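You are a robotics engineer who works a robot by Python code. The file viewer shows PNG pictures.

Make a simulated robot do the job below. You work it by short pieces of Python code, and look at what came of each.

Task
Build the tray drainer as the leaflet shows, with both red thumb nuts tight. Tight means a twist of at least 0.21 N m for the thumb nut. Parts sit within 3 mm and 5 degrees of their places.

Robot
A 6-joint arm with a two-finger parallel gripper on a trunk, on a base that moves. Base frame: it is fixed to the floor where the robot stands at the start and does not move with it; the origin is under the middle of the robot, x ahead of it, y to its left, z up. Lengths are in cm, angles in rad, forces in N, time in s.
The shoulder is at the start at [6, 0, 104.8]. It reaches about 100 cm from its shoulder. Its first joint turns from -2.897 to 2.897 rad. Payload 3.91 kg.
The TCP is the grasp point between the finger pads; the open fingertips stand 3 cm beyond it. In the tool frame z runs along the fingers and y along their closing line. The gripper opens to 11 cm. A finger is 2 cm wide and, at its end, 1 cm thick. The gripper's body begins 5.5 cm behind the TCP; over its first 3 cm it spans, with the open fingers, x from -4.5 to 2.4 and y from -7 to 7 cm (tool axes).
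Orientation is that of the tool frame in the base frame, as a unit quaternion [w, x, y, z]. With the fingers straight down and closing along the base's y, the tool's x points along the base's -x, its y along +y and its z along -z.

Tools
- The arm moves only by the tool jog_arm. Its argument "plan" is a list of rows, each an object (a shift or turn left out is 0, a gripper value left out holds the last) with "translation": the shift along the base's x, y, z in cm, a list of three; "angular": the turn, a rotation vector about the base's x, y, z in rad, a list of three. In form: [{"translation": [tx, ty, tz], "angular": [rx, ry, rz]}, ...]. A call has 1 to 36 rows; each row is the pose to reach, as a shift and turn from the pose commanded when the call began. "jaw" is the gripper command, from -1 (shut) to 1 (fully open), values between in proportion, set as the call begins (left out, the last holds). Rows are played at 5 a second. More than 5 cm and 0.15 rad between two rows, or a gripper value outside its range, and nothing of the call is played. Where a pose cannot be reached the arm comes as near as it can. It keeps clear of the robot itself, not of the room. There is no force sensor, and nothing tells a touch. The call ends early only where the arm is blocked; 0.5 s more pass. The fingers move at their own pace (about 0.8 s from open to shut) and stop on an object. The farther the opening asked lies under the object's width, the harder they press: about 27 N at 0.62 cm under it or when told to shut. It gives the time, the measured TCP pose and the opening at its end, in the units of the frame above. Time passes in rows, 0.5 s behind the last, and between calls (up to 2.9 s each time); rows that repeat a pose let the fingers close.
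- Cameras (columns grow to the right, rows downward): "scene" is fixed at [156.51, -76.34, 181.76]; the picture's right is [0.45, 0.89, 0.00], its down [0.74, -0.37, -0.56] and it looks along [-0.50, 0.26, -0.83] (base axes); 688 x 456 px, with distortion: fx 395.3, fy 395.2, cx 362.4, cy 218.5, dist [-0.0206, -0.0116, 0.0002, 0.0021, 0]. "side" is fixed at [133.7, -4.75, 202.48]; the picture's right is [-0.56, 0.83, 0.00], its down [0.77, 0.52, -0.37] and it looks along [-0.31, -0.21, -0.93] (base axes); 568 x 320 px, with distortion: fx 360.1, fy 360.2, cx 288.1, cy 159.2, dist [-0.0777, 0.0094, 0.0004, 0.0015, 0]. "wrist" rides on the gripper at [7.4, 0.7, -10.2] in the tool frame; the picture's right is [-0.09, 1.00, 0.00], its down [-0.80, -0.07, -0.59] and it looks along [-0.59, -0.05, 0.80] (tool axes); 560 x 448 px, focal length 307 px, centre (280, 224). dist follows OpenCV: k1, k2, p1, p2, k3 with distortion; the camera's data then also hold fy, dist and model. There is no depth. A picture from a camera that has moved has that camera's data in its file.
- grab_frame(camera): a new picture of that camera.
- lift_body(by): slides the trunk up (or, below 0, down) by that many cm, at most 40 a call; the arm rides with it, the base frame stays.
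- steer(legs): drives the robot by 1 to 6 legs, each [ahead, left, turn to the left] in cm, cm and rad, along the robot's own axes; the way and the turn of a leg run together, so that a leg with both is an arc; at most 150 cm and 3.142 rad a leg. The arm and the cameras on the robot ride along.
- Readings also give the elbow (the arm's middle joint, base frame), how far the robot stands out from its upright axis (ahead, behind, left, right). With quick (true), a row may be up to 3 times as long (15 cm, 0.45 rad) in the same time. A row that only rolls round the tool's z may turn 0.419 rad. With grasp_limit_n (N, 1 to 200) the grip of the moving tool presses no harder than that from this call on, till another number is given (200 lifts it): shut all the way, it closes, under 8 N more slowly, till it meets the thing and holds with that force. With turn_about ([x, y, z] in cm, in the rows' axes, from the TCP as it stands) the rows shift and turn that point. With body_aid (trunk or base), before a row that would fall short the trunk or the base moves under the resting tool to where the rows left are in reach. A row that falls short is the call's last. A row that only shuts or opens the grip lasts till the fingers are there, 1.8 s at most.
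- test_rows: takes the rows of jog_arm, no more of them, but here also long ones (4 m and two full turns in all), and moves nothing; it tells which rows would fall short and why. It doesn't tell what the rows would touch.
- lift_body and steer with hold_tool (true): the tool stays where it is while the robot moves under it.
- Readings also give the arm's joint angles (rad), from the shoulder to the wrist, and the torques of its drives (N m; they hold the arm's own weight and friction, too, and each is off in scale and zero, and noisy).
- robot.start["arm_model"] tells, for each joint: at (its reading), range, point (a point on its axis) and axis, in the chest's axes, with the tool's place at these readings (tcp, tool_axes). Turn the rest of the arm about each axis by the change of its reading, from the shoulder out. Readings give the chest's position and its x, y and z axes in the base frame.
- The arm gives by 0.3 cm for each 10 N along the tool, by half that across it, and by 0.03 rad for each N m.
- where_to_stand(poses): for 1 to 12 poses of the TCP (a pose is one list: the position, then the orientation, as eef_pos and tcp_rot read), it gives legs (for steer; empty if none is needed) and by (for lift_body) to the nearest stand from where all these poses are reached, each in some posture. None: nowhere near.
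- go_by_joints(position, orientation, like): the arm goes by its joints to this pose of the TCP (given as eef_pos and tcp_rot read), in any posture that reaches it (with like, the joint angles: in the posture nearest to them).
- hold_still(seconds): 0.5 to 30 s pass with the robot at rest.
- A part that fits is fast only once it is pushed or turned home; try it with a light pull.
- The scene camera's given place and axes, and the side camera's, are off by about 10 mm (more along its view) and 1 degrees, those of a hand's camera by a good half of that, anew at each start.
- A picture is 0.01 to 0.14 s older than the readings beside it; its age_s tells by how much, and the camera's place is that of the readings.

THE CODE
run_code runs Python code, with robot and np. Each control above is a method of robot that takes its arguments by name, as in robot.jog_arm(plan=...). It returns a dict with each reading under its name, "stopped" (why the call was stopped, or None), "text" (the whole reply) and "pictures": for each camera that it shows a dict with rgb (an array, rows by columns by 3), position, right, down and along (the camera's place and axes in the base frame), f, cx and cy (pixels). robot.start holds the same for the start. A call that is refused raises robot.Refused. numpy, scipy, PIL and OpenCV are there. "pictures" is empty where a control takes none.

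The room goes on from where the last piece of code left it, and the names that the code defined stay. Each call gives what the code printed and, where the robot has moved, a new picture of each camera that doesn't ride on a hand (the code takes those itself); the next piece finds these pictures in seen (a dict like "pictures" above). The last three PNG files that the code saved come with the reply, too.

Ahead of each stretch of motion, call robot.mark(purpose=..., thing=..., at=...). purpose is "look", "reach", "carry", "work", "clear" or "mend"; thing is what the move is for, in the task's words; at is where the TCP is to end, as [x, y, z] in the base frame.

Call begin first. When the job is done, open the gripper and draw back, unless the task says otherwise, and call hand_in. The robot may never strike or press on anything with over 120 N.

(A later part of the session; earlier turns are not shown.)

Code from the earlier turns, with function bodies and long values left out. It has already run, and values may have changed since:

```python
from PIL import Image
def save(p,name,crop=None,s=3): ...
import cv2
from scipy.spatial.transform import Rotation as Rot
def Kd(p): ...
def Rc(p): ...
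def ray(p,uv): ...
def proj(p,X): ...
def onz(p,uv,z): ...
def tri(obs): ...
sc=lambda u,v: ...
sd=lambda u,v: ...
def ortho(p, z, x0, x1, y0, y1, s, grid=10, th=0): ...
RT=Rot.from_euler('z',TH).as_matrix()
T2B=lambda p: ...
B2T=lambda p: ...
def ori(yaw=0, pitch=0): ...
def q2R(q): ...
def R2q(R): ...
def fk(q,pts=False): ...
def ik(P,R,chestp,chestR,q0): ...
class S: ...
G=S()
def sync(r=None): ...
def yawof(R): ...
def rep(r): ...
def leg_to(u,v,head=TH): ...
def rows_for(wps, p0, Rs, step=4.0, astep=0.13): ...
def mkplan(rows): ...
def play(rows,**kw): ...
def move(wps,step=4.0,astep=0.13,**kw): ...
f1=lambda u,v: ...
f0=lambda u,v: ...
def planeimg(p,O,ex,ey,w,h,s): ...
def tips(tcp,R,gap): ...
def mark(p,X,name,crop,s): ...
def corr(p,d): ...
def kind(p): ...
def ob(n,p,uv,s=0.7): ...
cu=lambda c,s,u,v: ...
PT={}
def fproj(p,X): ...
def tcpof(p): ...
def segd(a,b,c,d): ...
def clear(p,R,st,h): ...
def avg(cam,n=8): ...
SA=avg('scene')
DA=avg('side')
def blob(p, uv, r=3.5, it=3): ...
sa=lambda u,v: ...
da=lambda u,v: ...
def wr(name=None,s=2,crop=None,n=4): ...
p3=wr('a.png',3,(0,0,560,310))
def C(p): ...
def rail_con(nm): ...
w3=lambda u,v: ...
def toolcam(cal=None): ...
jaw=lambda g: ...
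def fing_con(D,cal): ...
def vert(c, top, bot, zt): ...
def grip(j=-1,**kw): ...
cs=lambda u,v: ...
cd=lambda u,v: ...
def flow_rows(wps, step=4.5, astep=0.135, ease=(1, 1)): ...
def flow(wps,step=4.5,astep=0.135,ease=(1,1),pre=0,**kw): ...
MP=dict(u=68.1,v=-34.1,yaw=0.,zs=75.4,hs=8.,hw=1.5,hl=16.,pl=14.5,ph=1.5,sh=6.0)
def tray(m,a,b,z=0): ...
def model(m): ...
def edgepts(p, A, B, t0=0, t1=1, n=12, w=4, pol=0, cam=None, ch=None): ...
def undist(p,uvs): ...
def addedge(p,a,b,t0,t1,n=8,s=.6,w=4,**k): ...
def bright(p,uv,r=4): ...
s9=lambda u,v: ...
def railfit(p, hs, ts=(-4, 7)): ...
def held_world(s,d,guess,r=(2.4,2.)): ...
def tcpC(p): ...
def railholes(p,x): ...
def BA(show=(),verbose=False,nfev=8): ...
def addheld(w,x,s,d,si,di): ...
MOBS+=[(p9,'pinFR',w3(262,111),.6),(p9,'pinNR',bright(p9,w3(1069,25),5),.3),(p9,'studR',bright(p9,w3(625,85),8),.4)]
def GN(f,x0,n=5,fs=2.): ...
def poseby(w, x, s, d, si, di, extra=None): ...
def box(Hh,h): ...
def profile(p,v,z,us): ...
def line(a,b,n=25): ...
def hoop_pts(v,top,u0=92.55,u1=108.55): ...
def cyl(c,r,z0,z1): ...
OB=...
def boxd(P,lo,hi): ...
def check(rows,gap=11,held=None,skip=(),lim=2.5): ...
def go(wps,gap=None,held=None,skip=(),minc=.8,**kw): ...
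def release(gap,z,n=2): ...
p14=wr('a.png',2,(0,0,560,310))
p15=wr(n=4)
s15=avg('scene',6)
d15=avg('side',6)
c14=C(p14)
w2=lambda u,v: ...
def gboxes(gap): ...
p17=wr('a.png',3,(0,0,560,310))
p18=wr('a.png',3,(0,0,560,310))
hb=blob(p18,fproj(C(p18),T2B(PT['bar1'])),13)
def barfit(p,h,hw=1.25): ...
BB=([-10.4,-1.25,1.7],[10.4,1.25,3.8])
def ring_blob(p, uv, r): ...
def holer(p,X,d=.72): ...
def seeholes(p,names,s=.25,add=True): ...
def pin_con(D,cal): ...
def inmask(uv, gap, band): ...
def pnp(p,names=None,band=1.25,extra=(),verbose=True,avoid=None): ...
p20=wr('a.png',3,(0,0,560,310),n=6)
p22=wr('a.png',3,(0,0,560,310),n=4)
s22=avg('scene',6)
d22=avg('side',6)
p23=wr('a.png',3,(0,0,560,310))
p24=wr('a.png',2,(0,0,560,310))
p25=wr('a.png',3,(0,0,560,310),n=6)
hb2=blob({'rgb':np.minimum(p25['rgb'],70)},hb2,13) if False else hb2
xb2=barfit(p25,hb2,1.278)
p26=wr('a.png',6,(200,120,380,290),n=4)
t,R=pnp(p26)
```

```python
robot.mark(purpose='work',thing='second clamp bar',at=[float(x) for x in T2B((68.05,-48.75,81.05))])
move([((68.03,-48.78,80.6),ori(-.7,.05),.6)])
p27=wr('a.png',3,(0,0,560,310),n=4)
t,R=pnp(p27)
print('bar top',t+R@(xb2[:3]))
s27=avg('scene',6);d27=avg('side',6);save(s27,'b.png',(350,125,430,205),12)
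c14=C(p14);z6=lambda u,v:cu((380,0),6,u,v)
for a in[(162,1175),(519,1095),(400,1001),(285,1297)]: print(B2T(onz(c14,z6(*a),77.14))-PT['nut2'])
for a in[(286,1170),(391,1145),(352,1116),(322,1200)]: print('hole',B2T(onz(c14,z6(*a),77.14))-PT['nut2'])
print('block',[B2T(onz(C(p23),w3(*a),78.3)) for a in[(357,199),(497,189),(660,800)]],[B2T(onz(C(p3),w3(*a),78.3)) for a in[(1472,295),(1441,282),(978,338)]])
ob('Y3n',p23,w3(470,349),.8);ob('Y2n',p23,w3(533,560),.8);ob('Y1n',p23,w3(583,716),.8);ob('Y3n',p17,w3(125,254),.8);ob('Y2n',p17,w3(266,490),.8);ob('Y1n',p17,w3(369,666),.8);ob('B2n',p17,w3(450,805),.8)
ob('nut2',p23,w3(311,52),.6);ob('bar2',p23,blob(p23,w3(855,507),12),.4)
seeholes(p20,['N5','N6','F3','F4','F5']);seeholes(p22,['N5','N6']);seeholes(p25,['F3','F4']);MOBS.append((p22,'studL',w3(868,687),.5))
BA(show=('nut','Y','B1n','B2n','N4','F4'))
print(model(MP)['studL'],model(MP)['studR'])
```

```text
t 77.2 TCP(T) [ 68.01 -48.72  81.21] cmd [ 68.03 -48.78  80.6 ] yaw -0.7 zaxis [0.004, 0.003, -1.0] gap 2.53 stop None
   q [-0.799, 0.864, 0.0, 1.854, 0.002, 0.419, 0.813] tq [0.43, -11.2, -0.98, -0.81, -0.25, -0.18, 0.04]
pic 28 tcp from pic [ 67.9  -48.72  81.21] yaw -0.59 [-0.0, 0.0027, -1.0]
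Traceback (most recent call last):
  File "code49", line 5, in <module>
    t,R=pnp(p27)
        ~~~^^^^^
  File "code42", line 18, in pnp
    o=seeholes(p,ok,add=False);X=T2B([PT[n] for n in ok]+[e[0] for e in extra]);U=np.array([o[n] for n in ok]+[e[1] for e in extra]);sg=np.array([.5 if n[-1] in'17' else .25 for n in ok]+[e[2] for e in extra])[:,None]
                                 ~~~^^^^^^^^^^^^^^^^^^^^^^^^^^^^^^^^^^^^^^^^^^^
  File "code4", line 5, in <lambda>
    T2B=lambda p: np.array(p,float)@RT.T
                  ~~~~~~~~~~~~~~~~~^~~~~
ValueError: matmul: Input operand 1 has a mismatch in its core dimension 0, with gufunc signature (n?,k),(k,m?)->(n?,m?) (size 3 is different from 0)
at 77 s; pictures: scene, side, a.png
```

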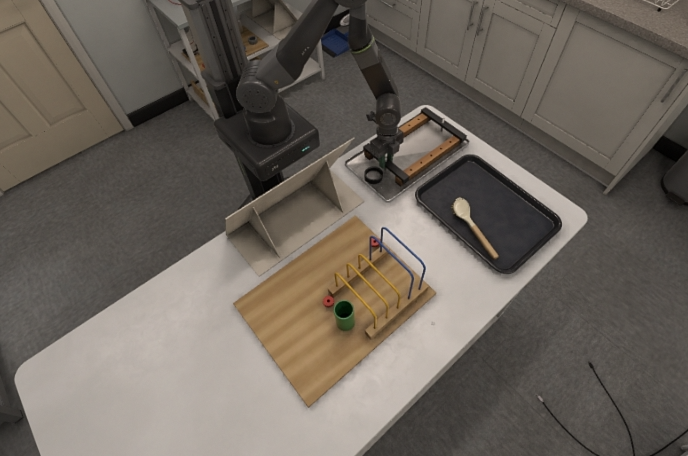

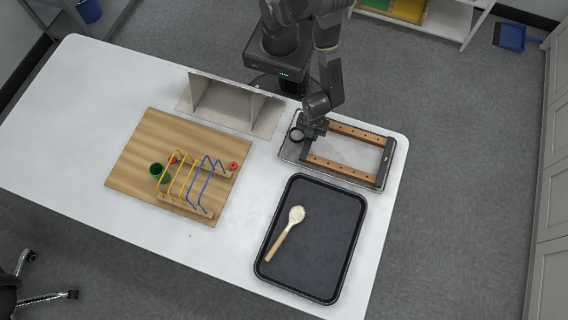

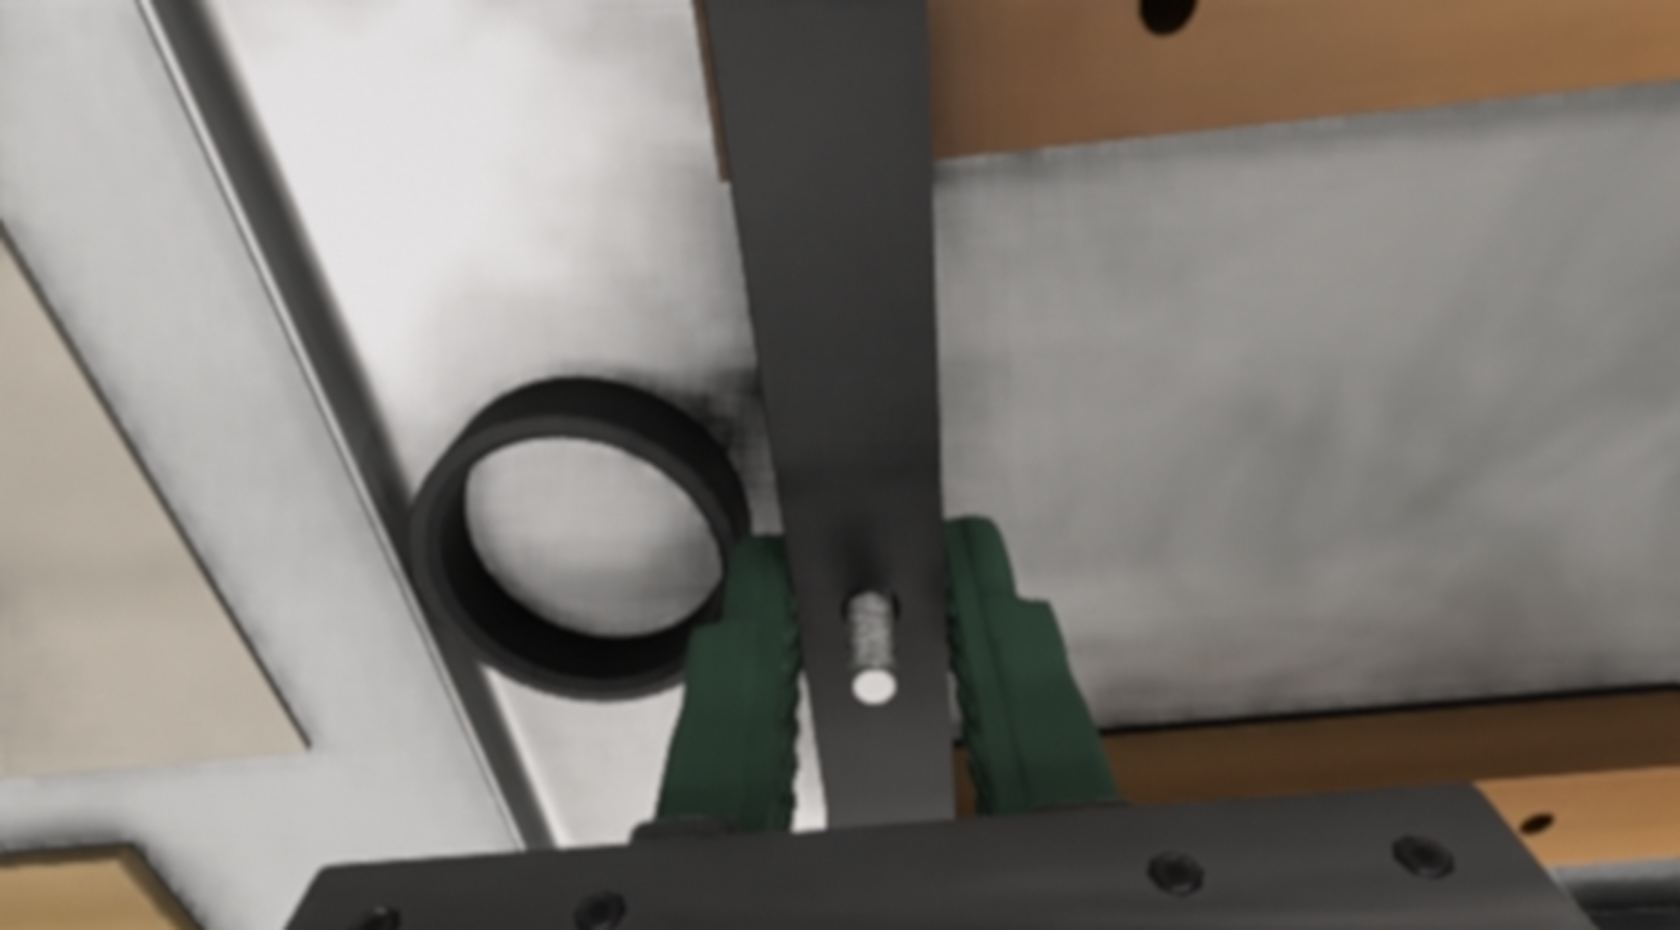

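```python
s27=avg('scene',6);d27=avg('side',6);save(s27,'b.png',(350,125,430,205),12)
c14=C(p14);z6=lambda u,v:cu((380,0),6,u,v)
for a in[(162,1175),(519,1095),(400,1001),(285,1297)]: print(B2T(onz(c14,z6(*a),77.14))-PT['nut2'])
for a in[(286,1170),(391,1145),(352,1116),(322,1200)]: print('hole',B2T(onz(c14,z6(*a),77.14))-PT['nut2'])
print('block',[B2T(onz(C(p23),w3(*a),78.3)) for a in[(357,199),(497,189)]],[B2T(onz(C(p3),w3(*a),78.3)) for a in[(1472,295),(978,338)]])
ob('Y3n',p23,w3(470,349),.8);ob('Y2n',p23,w3(533,560),.8);ob('Y1n',p23,w3(583,716),.8);ob('Y3n',p17,w3(125,254),.8);ob('Y2n',p17,w3(266,490),.8);ob('Y1n',p17,w3(369,666),.8);ob('B2n',p17,w3(450,805),.8)
ob('nut2',p23,w3(311,52),.6);ob('bar2',p23,blob(p23,w3(855,507),12),.4)
seeholes(p20,['N5','N6','F3','F4','F5']);seeholes(p22,['N5','N6']);seeholes(p25,['F3','F4']);seeholes(p27,['F4']);MOBS.append((p22,'studL',w3(868,687),.5));MOBS.append((p27,'studR',w3(874,686),.5))
BA(show=('nut','Y','B1n','B2n','N4','F4'))
print(model(MP)['studL'],model(MP)['studR'],B2T(tcpC(p27)[0]),B2T(tcpC(p22)[0]))
def circ(c,R,z,n=24): return T2B([[c[0]+R*np.cos(a),c[1]+R*np.sin(a),z] for a in np.linspace(0,6.283,n,endpoint=False)])
rc=tray(MP,0,-20)
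mark(C(p27),np.r_[circ(rc,2.6,77.1),circ(rc,3.0,77.1),circ(rc,2.6,75.33),circ(rc,3.0,75.33)],'a.png',(125,115,265,245),8);print(rc)
mark(C(p14),np.r_[circ(PT['nut2'],1.5,77.14),circ(PT['nut2'],1.6,75.8)],'c.png',(390,145,480,225),12)
```

```text
[ 0.25 -1.5  -0.  ]
[-0.67  1.3  -0.  ]
[-1.48 -0.04 -0.  ]
[ 1.49  0.02 -0.  ]
hole [ 0.15 -0.43 -0.  ]
hole [-0.14  0.39 -0.  ]
hole [-0.41 -0.05 -0.  ]
hole [ 0.44 -0.01 -0.  ]
block [array([ 93.56, -92.85,  78.3 ]), array([ 91.27, -92.83,  78.3 ])] [array([ 91.49, -71.23,  78.3 ]), array([ 91.37, -93.1 ,  78.3 ])]
wrist [-0.6  -0.27 -1.58] [-0.36  0.27  0.45] +- [0.03 0.04 0.04] [0.1  0.08 0.08]
u=68.06(0.04) v=-34.19(0.03) yaw=-0.43(0.09) zs=75.85(0.01) hs=8.00(0.01) hw=1.30(0.20) hl=16.00(0.30) pl=14.49(0.01) ph=1.91(0.08) sh=5.55(0.06)
pose corr max [1.3  0.47 0.53 1.13 0.78 0.45 0.42 0.02 0.02 1.71 0.85 0.9  0.55 0.63 2.46 0.61 1.44] cost 59.5 dof 357
nut1 [ 88.36 -72.22  77.24] [0.06 0.08 0.14] [0.1, 0.1, 0.1]
nut2 [ 94.09 -94.93  77.14] [0.04 0.05 0.08] [0.3, 0.2, 0.3, 0.3, 0.2, 0.6, 0.2]
B1n [ 92.64 -73.61  78.39] [0.08 0.12 0.21] [0.2, 0.3, 0.1]
B2n [ 92.59 -77.85  78.44] [0.07 0.11 0.14] [0.4, 0.4, 0.1, 0.3]
Y1n [ 92.58 -82.07  78.41] [0.06 0.09 0.13] [0.1, 0.3, 0.4, 0.1, 0.2]
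Y1f [108.6  -82.21  78.26] [0.16 0.14 0.43] [0.2, 0.2]
Y2f [108.69 -86.37  78.38] [0.11 0.11 0.2 ] [0.2, 0.3, 0.2]
Y3f [108.63 -90.62  78.38] [0.11 0.11 0.2 ] [0.5, 0.5, 0.2]
Y1top [ 92.87 -81.94  86.71] [0.19 0.14 0.39] [0.0, 0.1]
Y3top [ 92.92 -90.41  86.87] [0.19 0.14 0.39] [0.1, 0.1]
Y2n [ 92.58 -86.25  78.4 ] [0.07 0.09 0.16] [0.3, 0.6, 0.4, 0.1]
Y3n [ 92.55 -90.5   78.42] [0.08 0.06 0.15] [0.6, 0.7, 0.5, 0.7]
N4 [ 60.04 -34.17  78.25] [0.04 0.04 0.06] [0.2, 0.1, 0.1]
F4 [ 76.08 -34.25  78.26] [0.04 0.04 0.06] [0.2, 0.1, 0.1, 0.1, 0.3]
M [('pinFR', 0.2), ('pinNR', 0.1), ('pinFR', 0.2), ('pinNR', 0.1), ('studR', 0.0), ('studL', 0.2), ('studL', 0.5), ('studR', 0.6)]
T [[0.1, 0.1, 0.5, 0.1], [0.1, 0.2, 0.2, 0.1, 0.1, 0.1], [0.1, 0.2, 0.4, 0.1], [0.1, 0.1, 0.1, 0.1, 0.1, 0.0]]
L []
[ 68.17 -19.7   81.4 ] [ 67.95 -48.68  81.4 ] [ 67.74 -48.62  81.29] [ 68.19 -19.58  81.03]
[ 67.91 -54.19  75.85]
at 77 s; pictures: b.png, a.png, c.png
```

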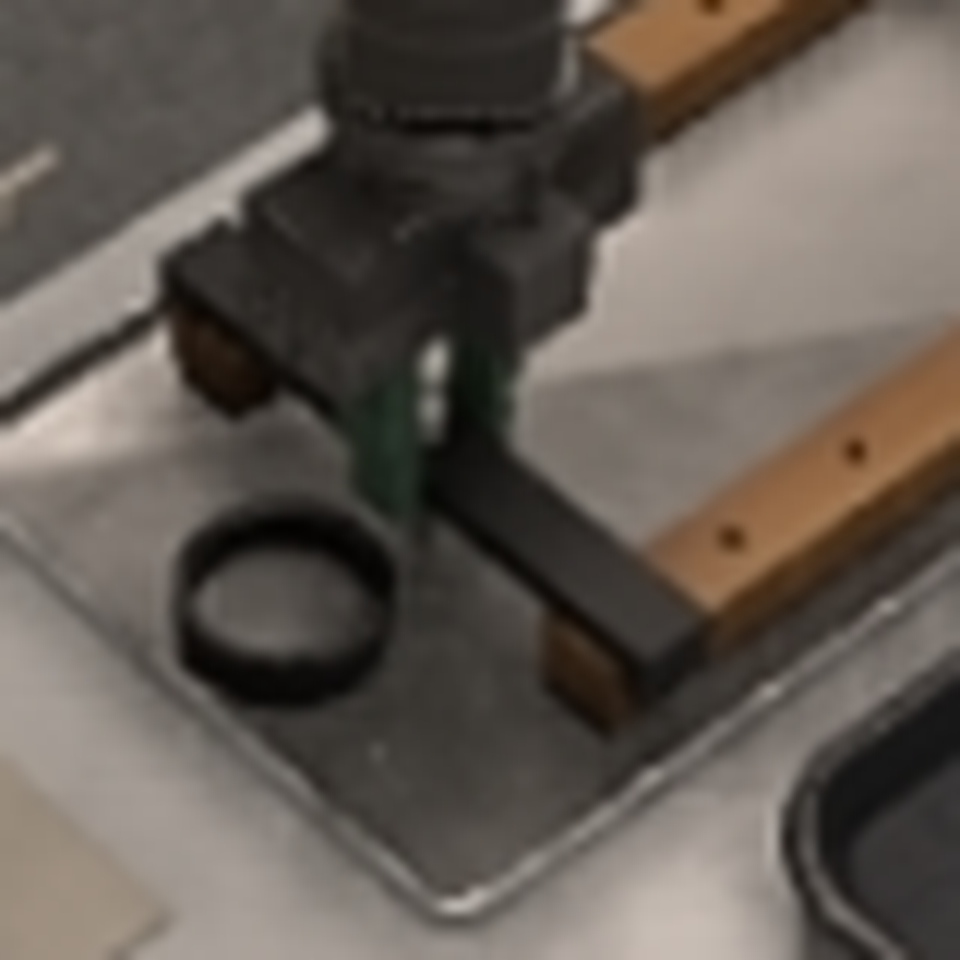

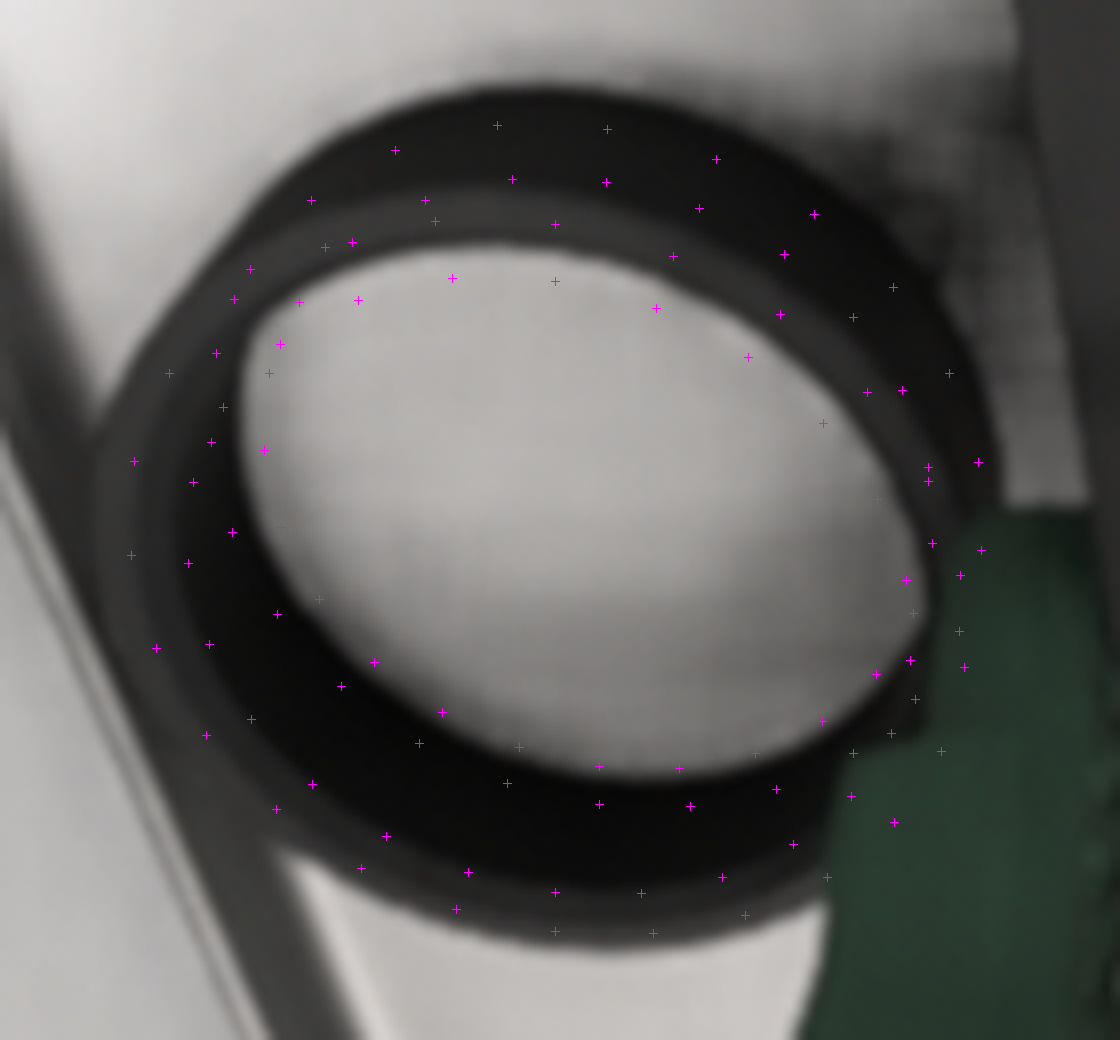

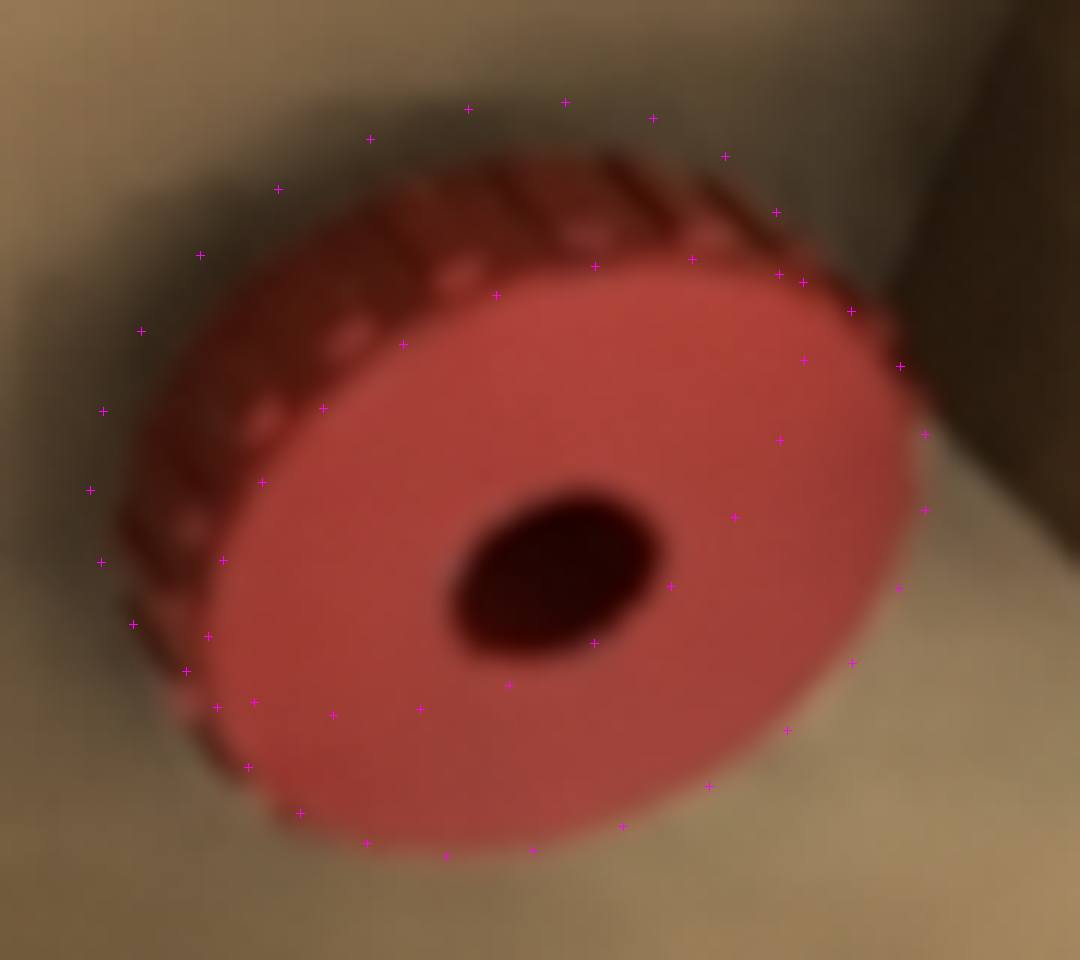

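```python
def wire(p,t,R,boxes,name,crop,s):
    im=np.array(Image.fromarray(p['rgb']).crop(crop).resize((int((crop[2]-crop[0])*s),int((crop[3]-crop[1])*s)),Image.LANCZOS))
    im=np.clip(255*(im/255.)**.6,0,255).astype('u1').copy();ov=im.copy()
    for (lo,hi),col in boxes:
        V=np.array([[ (lo,hi)[i][0],(lo,hi)[j][1],(lo,hi)[k][2]] for i in(0,1) for j in(0,1) for k in(0,1)]);uv=(fproj(C(p),t+V@R.T)-crop[:2]+.5)*s-.5
        for a in range(8):
            for b_ in(1,2,4):
                if not a&b_: cv2.line(ov,tuple(int(x) for x in uv[a]),tuple(int(x) for x in uv[a|b_]),col,1)
    im=cv2.addWeighted(im,.4,ov,.6,0)
    if name: Image.fromarray(im).save(name)
    return im
bx=[(([-1.7,-5.4,-11],[2.4,5.4,-5.5]),(255,0,255)),(([-4.5,-1.7,-10.5],[-1.7,1.7,-5.5]),(255,255,0)),(([6.3,-1.6,-14],[10.5,1.9,-9.7]),(0,255,255))]
t,R=tcpC(p22);a=wire(s22,t,R,bx,None,(410,75,475,135),12);b_=wire(d22,t,R,bx,None,(360,115,425,175),12)
Image.fromarray(np.hstack([a,b_])).save('a.png')
t,R=tcpC(p15);a=wire(s15,t,R,bx,None,(400,105,465,165),12);b_=wire(d15,t,R,bx,None,(305,120,370,180),12)
Image.fromarray(np.hstack([a,b_])).save('b.png')
cc=PT['cup'];print(cc)
X=np.r_[circ(cc,2.65,cc[2]),circ(cc,2.65,75.75)]
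a=mark(C(p3),X,None,(285,145,355,225),8);b_=mark(C(SA),X,None,(325,295,365,335),16);c_=mark(C(DA),X,None,(140,152,180,192),16)
Image.fromarray(np.hstack([a,b_,c_])).save('c.png')
```

```text
[101.26 -94.93  85.19]
at 77 s; pictures: a.png, b.png, c.png
```

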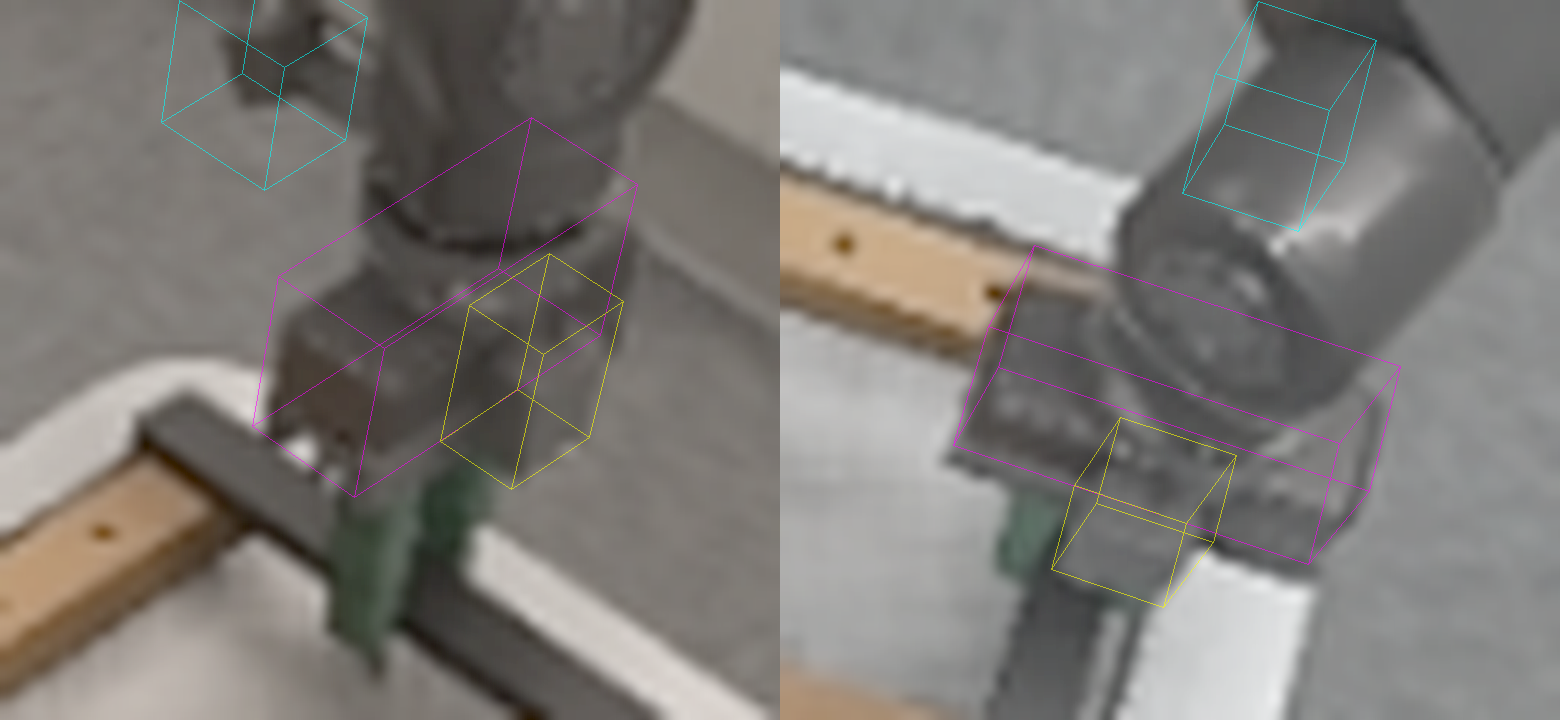

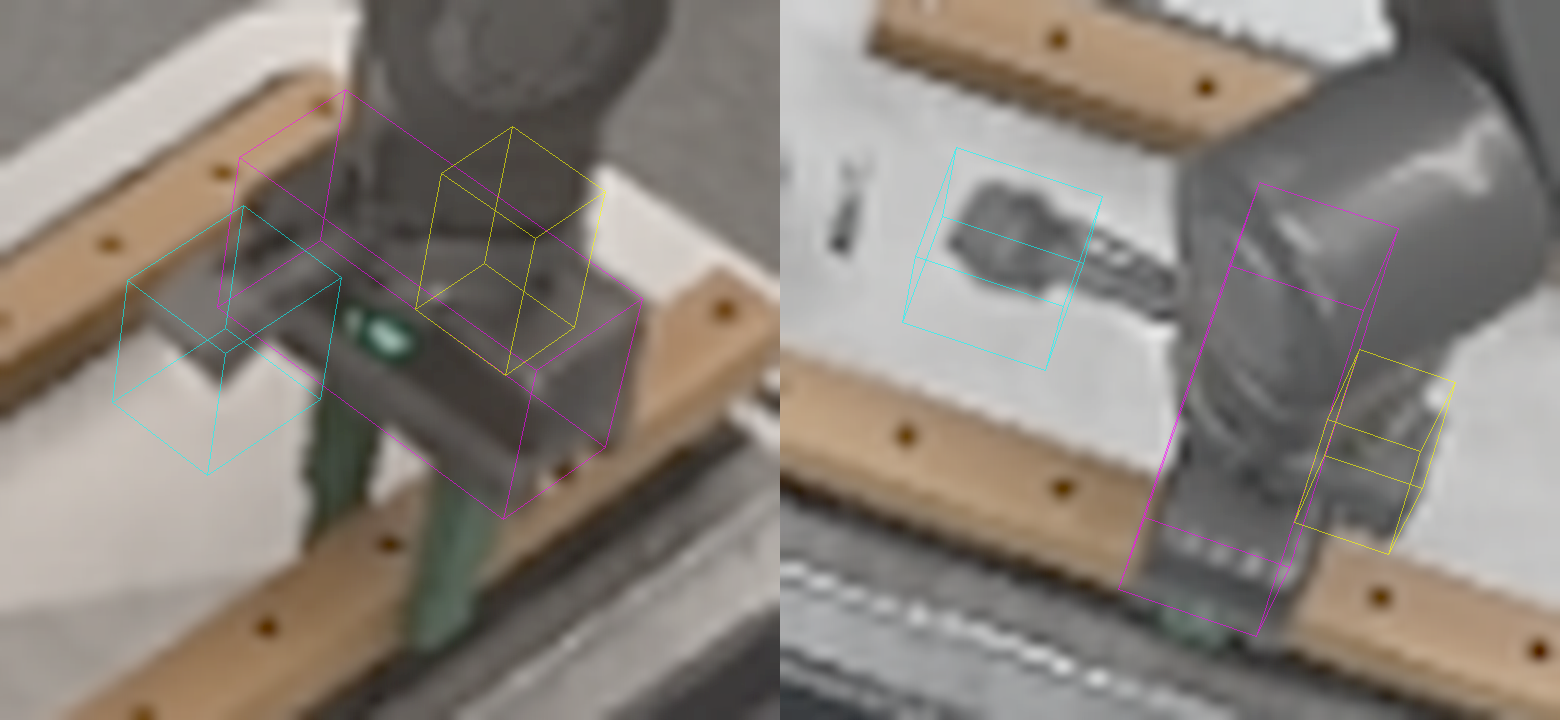

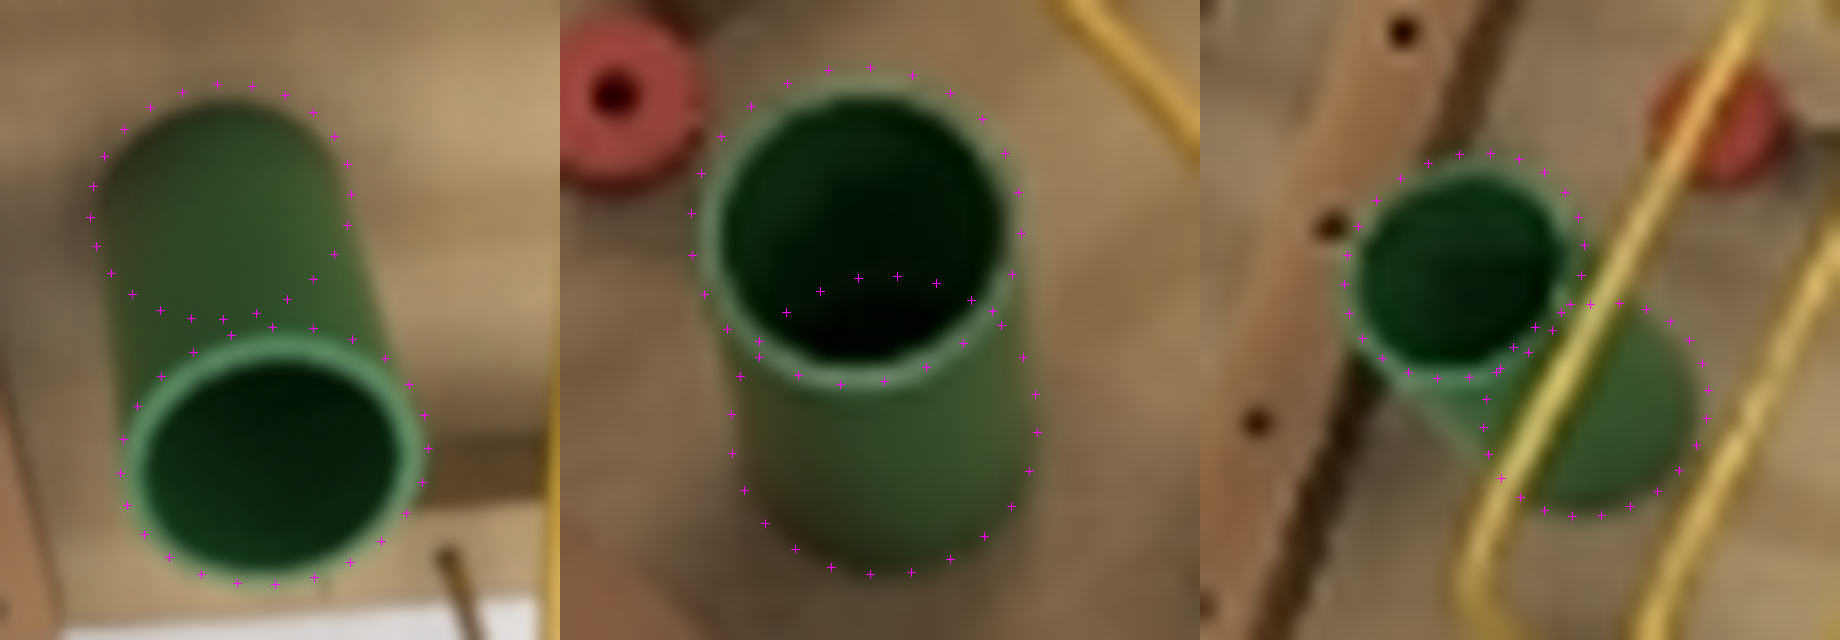

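```python
def gboxes(gap):
    h=gap/2
    return {'f1':([-1,h,0],[1,h+1.0,3]),'f2':([-1,-h-1.0,0],[1,-h,3]),'f1u':([-1,h,-5.5],[1,h+1.5,0.1]),'f2u':([-1,-h-1.5,-5.5],[1,-h,0.1]),'body':([-2.4,-max(5.45,h+1.5),-11],[2.4,max(5.45,h+1.5),-5.5]),'block':([-4.5,-1.8,-10],[0,1.8,-5.5]),
      'cam':([6.5,-1.5,-15],[10.6,1.9,-10.2]),'brk':([2,-1.2,-16],[8,1.4,-11]),'flange':([-3.8,-3.8,-14],[3.8,3.8,-10]),'wrist':([-4.8,-4.8,-26],[4.8,4.8,-14])}
def hoop_pts(v,top,u0=92.58,u1=108.62,r=1.3,z0=78,dv=0):
    a=np.linspace(0,np.pi/2,6)
    P=np.r_[line([u0,0,z0],[u0,0,top-r]),np.c_[u0+r-r*np.cos(a),0*a,top-r+r*np.sin(a)],line([u0+r,0,top],[u1-r,0,top],40),np.c_[u1-r+r*np.cos(a),0*a,top-r+r*np.sin(a)],line([u1,0,z0],[u1,0,top-r])]
    P[:,1]=v+dv*(P[:,0]-u0)/16
    return np.concatenate([P+d for d in([.3,0,0],[-.3,0,0],[0,.3,0],[0,-.3,0],[0,0,.3])])
HV={'B1':-73.62,'B2':-77.85,'Y1':-82.07,'Y2':-86.27,'Y3':-90.5}
for k,v in HV.items(): OB[k]=hoop_pts(v,92.2 if k[0]=='B' else 87.2,dv=-.12)
OB['cup']=cyl((101.3,-94.93),2.62,76,85.25)
OB['rack']=np.array([[u,v,z] for u in(91.3,92.5,93.7) for v in np.linspace(-93,-71.1,45) for z in(76.3,77.3,78.4)])
def clr(p,yaw,gap,skip=()):
    R=ori(yaw);B=gboxes(gap);out=[]
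    for k,P in OB.items():
        if k in skip or np.linalg.norm(P-p,axis=1).min()>25: continue
        Q=(T2B(P)-T2B(p))@R
        out+=[(round(float(boxd(Q,np.array(lo),np.array(hi))),2),k,b) for b,(lo,hi) in B.items()]
    return sorted(out)
for nm in('nut1','nut2'):
    print(nm)
    for dl in(0,.5,1,1.5,2):
        res=[]
        for yaw in range(-175,180,5):
            for sg in((1,-1) if dl else (1,)):
                y=np.radians(yaw);p=np.r_[PT[nm][:2]+sg*dl*np.array([-np.sin(y),np.cos(y)]),79.3]
                c=clr(p,yaw,2*(dl+2.0));res.append((c[0][0],yaw,sg,c[:2]))
        res.sort(reverse=True)
        for r_ in res[:3]: print(' ',dl,r_)
```

```text
nut1
  0 (0.0, 175, 1, [(0.0, 'B1', 'brk'), (0.0, 'B1', 'cam')])
  0 (0.0, 170, 1, [(0.0, 'B1', 'brk'), (0.0, 'B1', 'cam')])
  0 (0.0, 165, 1, [(0.0, 'B1', 'brk'), (0.0, 'B1', 'cam')])
  0.5 (0.1, -40, -1, [(0.1, 'B1', 'flange'), (0.11, 'B1', 'block')])
  0.5 (0.01, 35, 1, [(0.01, 'B1', 'body'), (0.02, 'B1', 'flange')])
  0.5 (0.01, -145, -1, [(0.01, 'B1', 'body'), (0.02, 'B1', 'flange')])
  1 (0.26, 30, 1, [(0.26, 'B1', 'flange'), (0.3, 'B1', 'body')])
  1 (0.26, -150, -1, [(0.26, 'B1', 'flange'), (0.3, 'B1', 'body')])
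  1 (0.21, -35, -1, [(0.21, 'B1', 'flange'), (0.23, 'B1', 'block')])
  1.5 (0.48, 25, 1, [(0.48, 'B1', 'flange'), (0.56, 'B1', 'body')])
  1.5 (0.48, -155, -1, [(0.48, 'B1', 'flange'), (0.56, 'B1', 'body')])
  1.5 (0.3, 30, 1, [(0.3, 'B1', 'body'), (0.62, 'rack', 'f2')])
  2 (0.67, 20, 1, [(0.67, 'B1', 'flange'), (0.81, 'B1', 'body')])
  2 (0.67, -160, -1, [(0.67, 'B1', 'flange'), (0.81, 'B1', 'body')])
  2 (0.56, 25, 1, [(0.56, 'B1', 'body'), (0.77, 'rack', 'f2')])
nut2
  0 (0.0, 175, 1, [(0.0, 'Y3', 'body'), (0.0, 'rack', 'f2')])
  0 (0.0, 170, 1, [(0.0, 'Y3', 'body'), (0.0, 'rack', 'f2')])
  0 (0.0, 165, 1, [(0.0, 'Y3', 'body'), (0.01, 'rack', 'f2')])
  0.5 (0.0, 175, 1, [(0.0, 'Y3', 'body'), (0.0, 'rack', 'f2')])
  0.5 (0.0, 175, -1, [(0.0, 'Y3', 'body'), (0.0, 'rack', 'f2')])
  0.5 (0.0, 170, 1, [(0.0, 'Y3', 'body'), (0.0, 'rack', 'f2')])
  1 (0.17, -90, -1, [(0.17, 'cup', 'body'), (1.12, 'cup', 'f1u')])
  1 (0.12, -85, -1, [(0.12, 'cup', 'body'), (1.07, 'cup', 'f1u')])
  1 (0.12, -95, -1, [(0.12, 'cup', 'body'), (1.07, 'cup', 'f1u')])
  1.5 (0.67, -90, -1, [(0.67, 'cup', 'body'), (1.12, 'cup', 'f1u')])
  1.5 (0.62, -85, -1, [(0.62, 'cup', 'body'), (1.07, 'cup', 'f1u')])
  1.5 (0.62, -95, -1, [(0.62, 'cup', 'body'), (1.07, 'cup', 'f1u')])
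  2 (1.12, -90, -1, [(1.12, 'cup', 'body'), (1.12, 'cup', 'f1u')])
  2 (1.07, -85, -1, [(1.07, 'cup', 'body'), (1.07, 'cup', 'f1u')])
  2 (1.07, -95, -1, [(1.07, 'cup', 'body'), (1.07, 'cup', 'f1u')])
at 77 s; pictures: none, as the robot has not moved
```

```python
def gdist(Q,gap,held=None):
    B=gboxes(gap);out={}
    if held is not None: B['held']=held
    for b,(lo,hi) in B.items():
        if b in('flange','wrist'):
            out[b]=np.hypot(np.maximum(np.hypot(Q[:,0],Q[:,1])-hi[0],0),np.maximum(np.maximum(lo[2]-Q[:,2],Q[:,2]-hi[2]),0)).min()
        else: out[b]=boxd(Q,np.array(lo),np.array(hi))
    return out
def clr(p,yaw,gap,skip=()):
    out=[]
    for k,P in OB.items():
        if k in skip or np.linalg.norm(P-p,axis=1).min()>25: continue
        out+=[(round(float(d),2),k,b) for b,d in gdist((T2B(P)-T2B(p))@ori(yaw),gap).items()]
    return sorted(out)
def check(rows,gap=11,held=None,skip=(),lim=2.5):
    best={};pp=G.p;seq=[]
    for p,R in rows: seq+=[((pp+p)/2,R),(p,R)];pp=p
    for i,(p,R) in enumerate(seq):
        for k,P in OB.items():
            if k in skip: continue
            for b,d in gdist((T2B(P)-p)@R,gap,held).items():
                if d<best.get((k,b),(lim,))[0]: best[(k,b)]=(round(float(d),1),i//2)
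    print('rows',len(rows),'near:',best);return best
for dl in(1.5,1.8):
  for yaw in(5,10,15,20):
    y=np.radians(yaw);p=np.r_[PT['nut1'][:2]+dl*np.array([-np.sin(y),np.cos(y)]),79.2];print(dl,yaw,p,clr(p,yaw,2*(dl+2.05))[:4])
OB['barR']=np.concatenate([line([57.6,v,79.4],[78.3,v,79.4]) for v in(-49.9,-48.7,-47.4)])
robot.mark(purpose='clear',thing='second clamp bar',at=[float(x) for x in T2B((68,-48.7,86))])
move([((67.97,-48.72,81.2),None)],jaw=jaw(4.2))
y=np.radians(10);g1=PT['nut1'][:2]+1.7*np.array([-np.sin(y),np.cos(y)])
robot.mark(purpose='reach',thing='first thumb nut',at=[float(x) for x in T2B((g1[0],g1[1],79.2))])
go([(68,-48.8,85.5,0),(74,-50,88,3),(83,-57,87.5,8),(g1[0]-1.2,g1[1]+1.5,85,10),(g1[0]-.15,g1[1],83,10)],gap=7.5,jaw=jaw(7.5),skip=('studR','barR'))
p28=wr('a.png',3,(0,0,560,310))
b=blob(p28,fproj(C(p28),T2B(PT['nut1'])),12);print(b,B2T(onz(C(p28),b,77.15)),PT['nut1'])
```

```text
1.5 5 [ 88.23 -70.73  79.2 ] [(1.16, 'B1', 'block'), (1.18, 'B1', 'flange'), (1.29, 'B1', 'wrist'), (1.39, 'B1', 'body')]
1.5 10 [ 88.1  -70.75  79.2 ] [(1.22, 'B1', 'body'), (1.27, 'B1', 'flange'), (1.37, 'B1', 'wrist'), (1.43, 'rack', 'f2')]
1.5 15 [ 87.97 -70.77  79.2 ] [(1.03, 'B1', 'body'), (1.2, 'rack', 'f2'), (1.28, 'rack', 'f2u'), (1.36, 'B1', 'flange')]
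1.5 20 [ 87.85 -70.81  79.2 ] [(0.81, 'B1', 'body'), (0.97, 'rack', 'f2'), (1.06, 'rack', 'f2u'), (1.45, 'B1', 'flange')]
1.8 5 [ 88.2  -70.43  79.2 ] [(1.38, 'B1', 'flange'), (1.39, 'B1', 'body'), (1.42, 'B1', 'wrist'), (1.46, 'B1', 'block')]
1.8 10 [ 88.05 -70.45  79.2 ] [(1.22, 'B1', 'body'), (1.43, 'rack', 'f2'), (1.49, 'B1', 'flange'), (1.51, 'rack', 'f2u')]
1.8 15 [ 87.89 -70.48  79.2 ] [(1.03, 'B1', 'body'), (1.2, 'rack', 'f2'), (1.28, 'rack', 'f2u'), (1.59, 'B1', 'flange')]
1.8 20 [ 87.74 -70.53  79.2 ] [(0.81, 'B1', 'body'), (0.97, 'rack', 'f2'), (1.06, 'rack', 'f2u'), (1.69, 'B1', 'flange')]
t 78.4 TCP(T) [ 68.01 -48.7   81.1 ] cmd [ 67.97 -48.72  81.2 ] yaw -0.6 zaxis [0.002, -0.0, -1.0] gap 4.2 stop None
   q [-0.803, 0.866, 0.0, 1.855, -0.003, 0.421, 0.822] tq [0.01, -18.89, -0.92, -1.85, -0.49, 0.08, 0.11]
rows 10 near: {('B1', 'body'): (1.4, 9), ('B1', 'block'): (1.7, 9), ('B1', 'flange'): (2.2, 9), ('B2', 'body'): (2.5, 9), ('rack', 'f2'): (2.2, 9)}
t 81.5 TCP(T) [ 87.95 -70.45  82.78] cmd [ 87.91 -70.55  83.  ] yaw 9.9 zaxis [0.0, 0.002, -1.0] gap 7.5 stop None
   q [-0.164, 0.949, 0.0, 1.482, 0.003, 0.71, -0.007] tq [0.09, -23.02, -1.02, -4.72, -0.74, 0.1, 0.07]
pic 29 tcp from pic [ 87.9  -70.48  82.81] yaw 9.97 [-0.002, 0.0019, -1.0]
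[258.48 173.54] [ 88.4  -72.24  77.15] [ 88.36 -72.22  77.24]
at 82 s; pictures: scene, side, a.png
```

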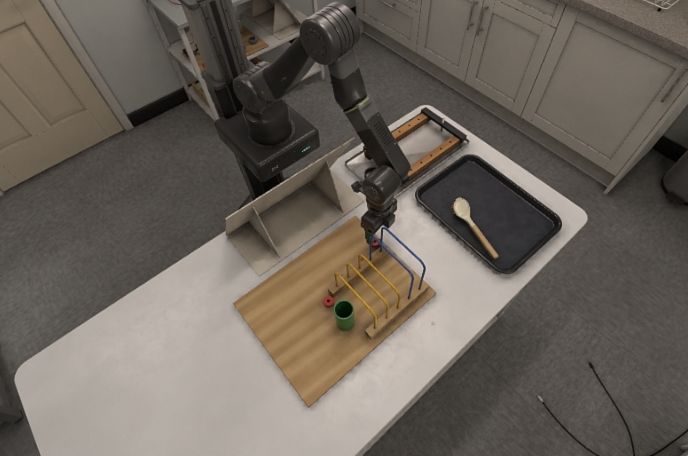

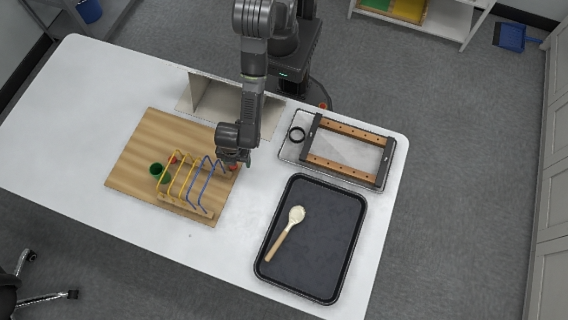

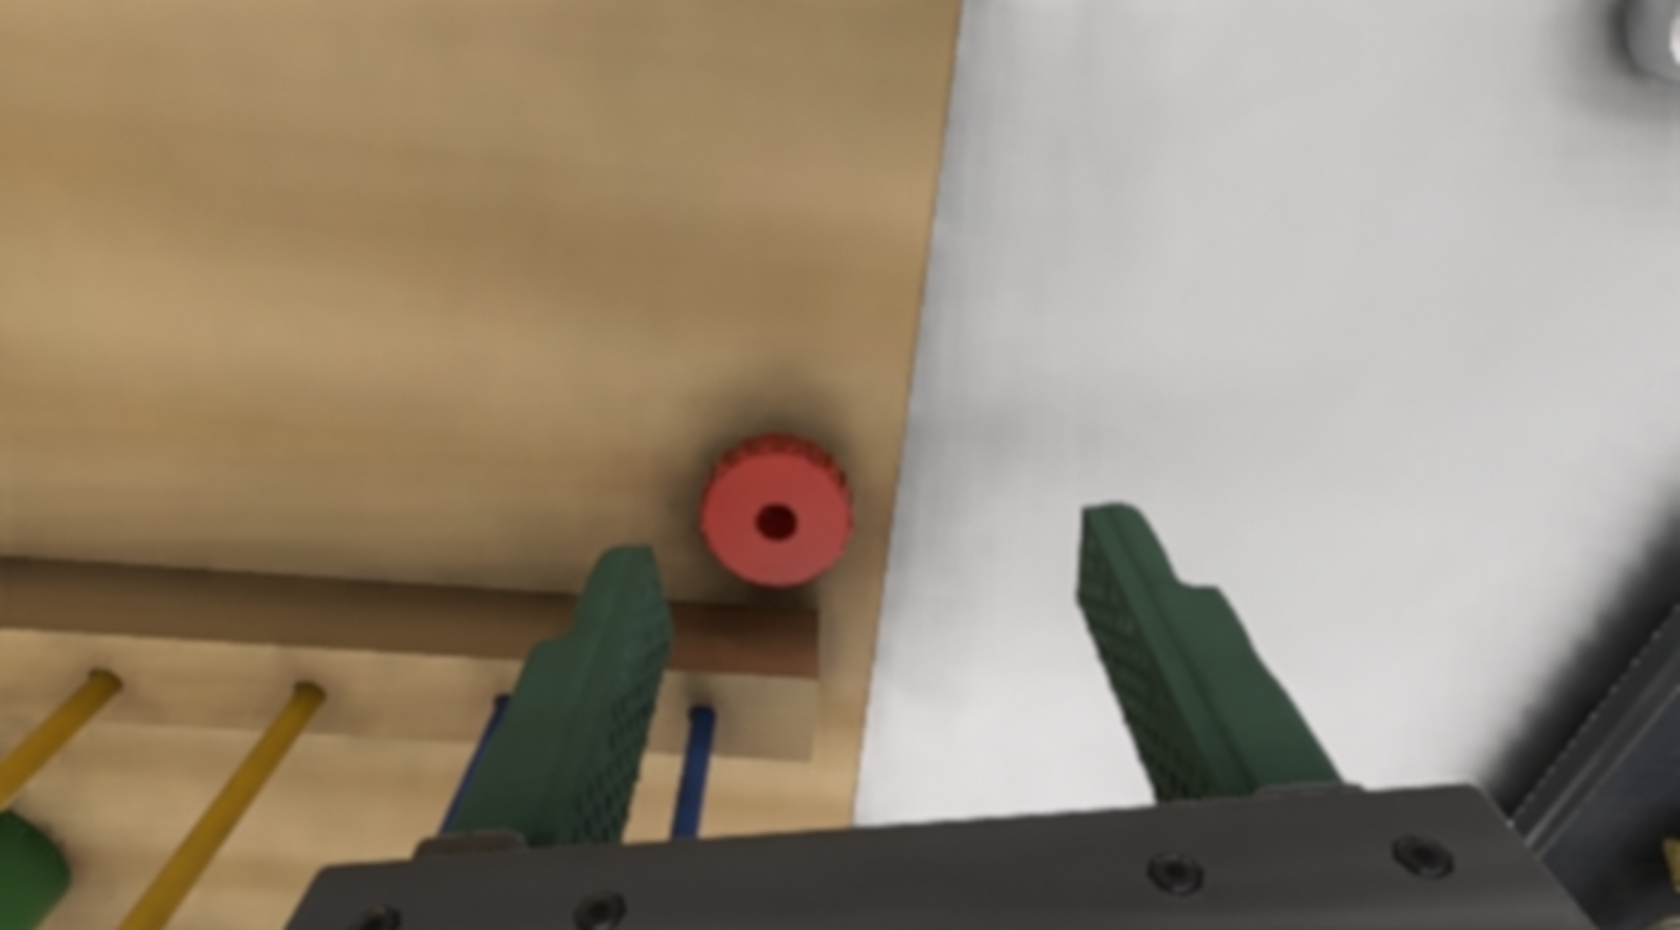

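```python
print('board edge',B2T(onz(C(p28),w3(895,520),75.75)))
n1=B2T(onz(C(p28),b,77.15));g1=n1[:2]+1.4*np.array([-np.sin(y),np.cos(y)])
go([(g1[0]-.03,g1[1]-.05,79.2,10)],step=1.6)
grip(grasp_limit_n=12)
p29=wr('a.png',6,(200,120,380,290))
hn=blob(p29,(290,195),10,6);print(hn,onz(toolcam(),hn,G.r['eef_pos'][2]-77.15),B2T(onz(C(p29),hn,77.15)))
```

```text
board edge [ 88.89 -69.64  75.75]
rows 4 near: {('B1', 'body'): (1.2, 2), ('B1', 'block'): (1.3, 3), ('B1', 'flange'): (1.2, 3), ('B2', 'body'): (2.0, 3), ('rack', 'f2'): (1.4, 3), ('B1', 'wrist'): (1.3, 3), ('rack', 'f2u'): (1.5, 3)}
t 82.8 TCP(T) [ 88.01 -70.85  79.27] cmd [ 88.12 -70.91  79.2 ] yaw 9.9 zaxis [0.0, 0.002, -1.0] gap 7.5 stop None
   q [-0.157, 1.021, 0.0, 1.47, 0.005, 0.649, -0.014] tq [0.25, -22.55, -1.11, -4.3, -0.67, 0.08, 0.09]
t 85.7 TCP(T) [ 88.02 -70.83  79.24] cmd [ 88.12 -70.91  79.2 ] yaw 10.0 zaxis [-0.0, -0.002, -1.0] gap 2.87 stop None
   q [-0.161, 1.021, 0.0, 1.47, -0.003, 0.648, -0.005] tq [-0.63, -21.76, -0.89, -3.53, -0.45, -0.14, 0.06]
pic 30 tcp from pic [ 88.02 -70.86  79.29] yaw 9.96 [0.0005, -0.0034, -1.0]
[289.73 200.93] [-0.09 -0.02  2.09] [ 88.15 -70.86  77.15]
at 86 s; pictures: scene, side, a.png
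```

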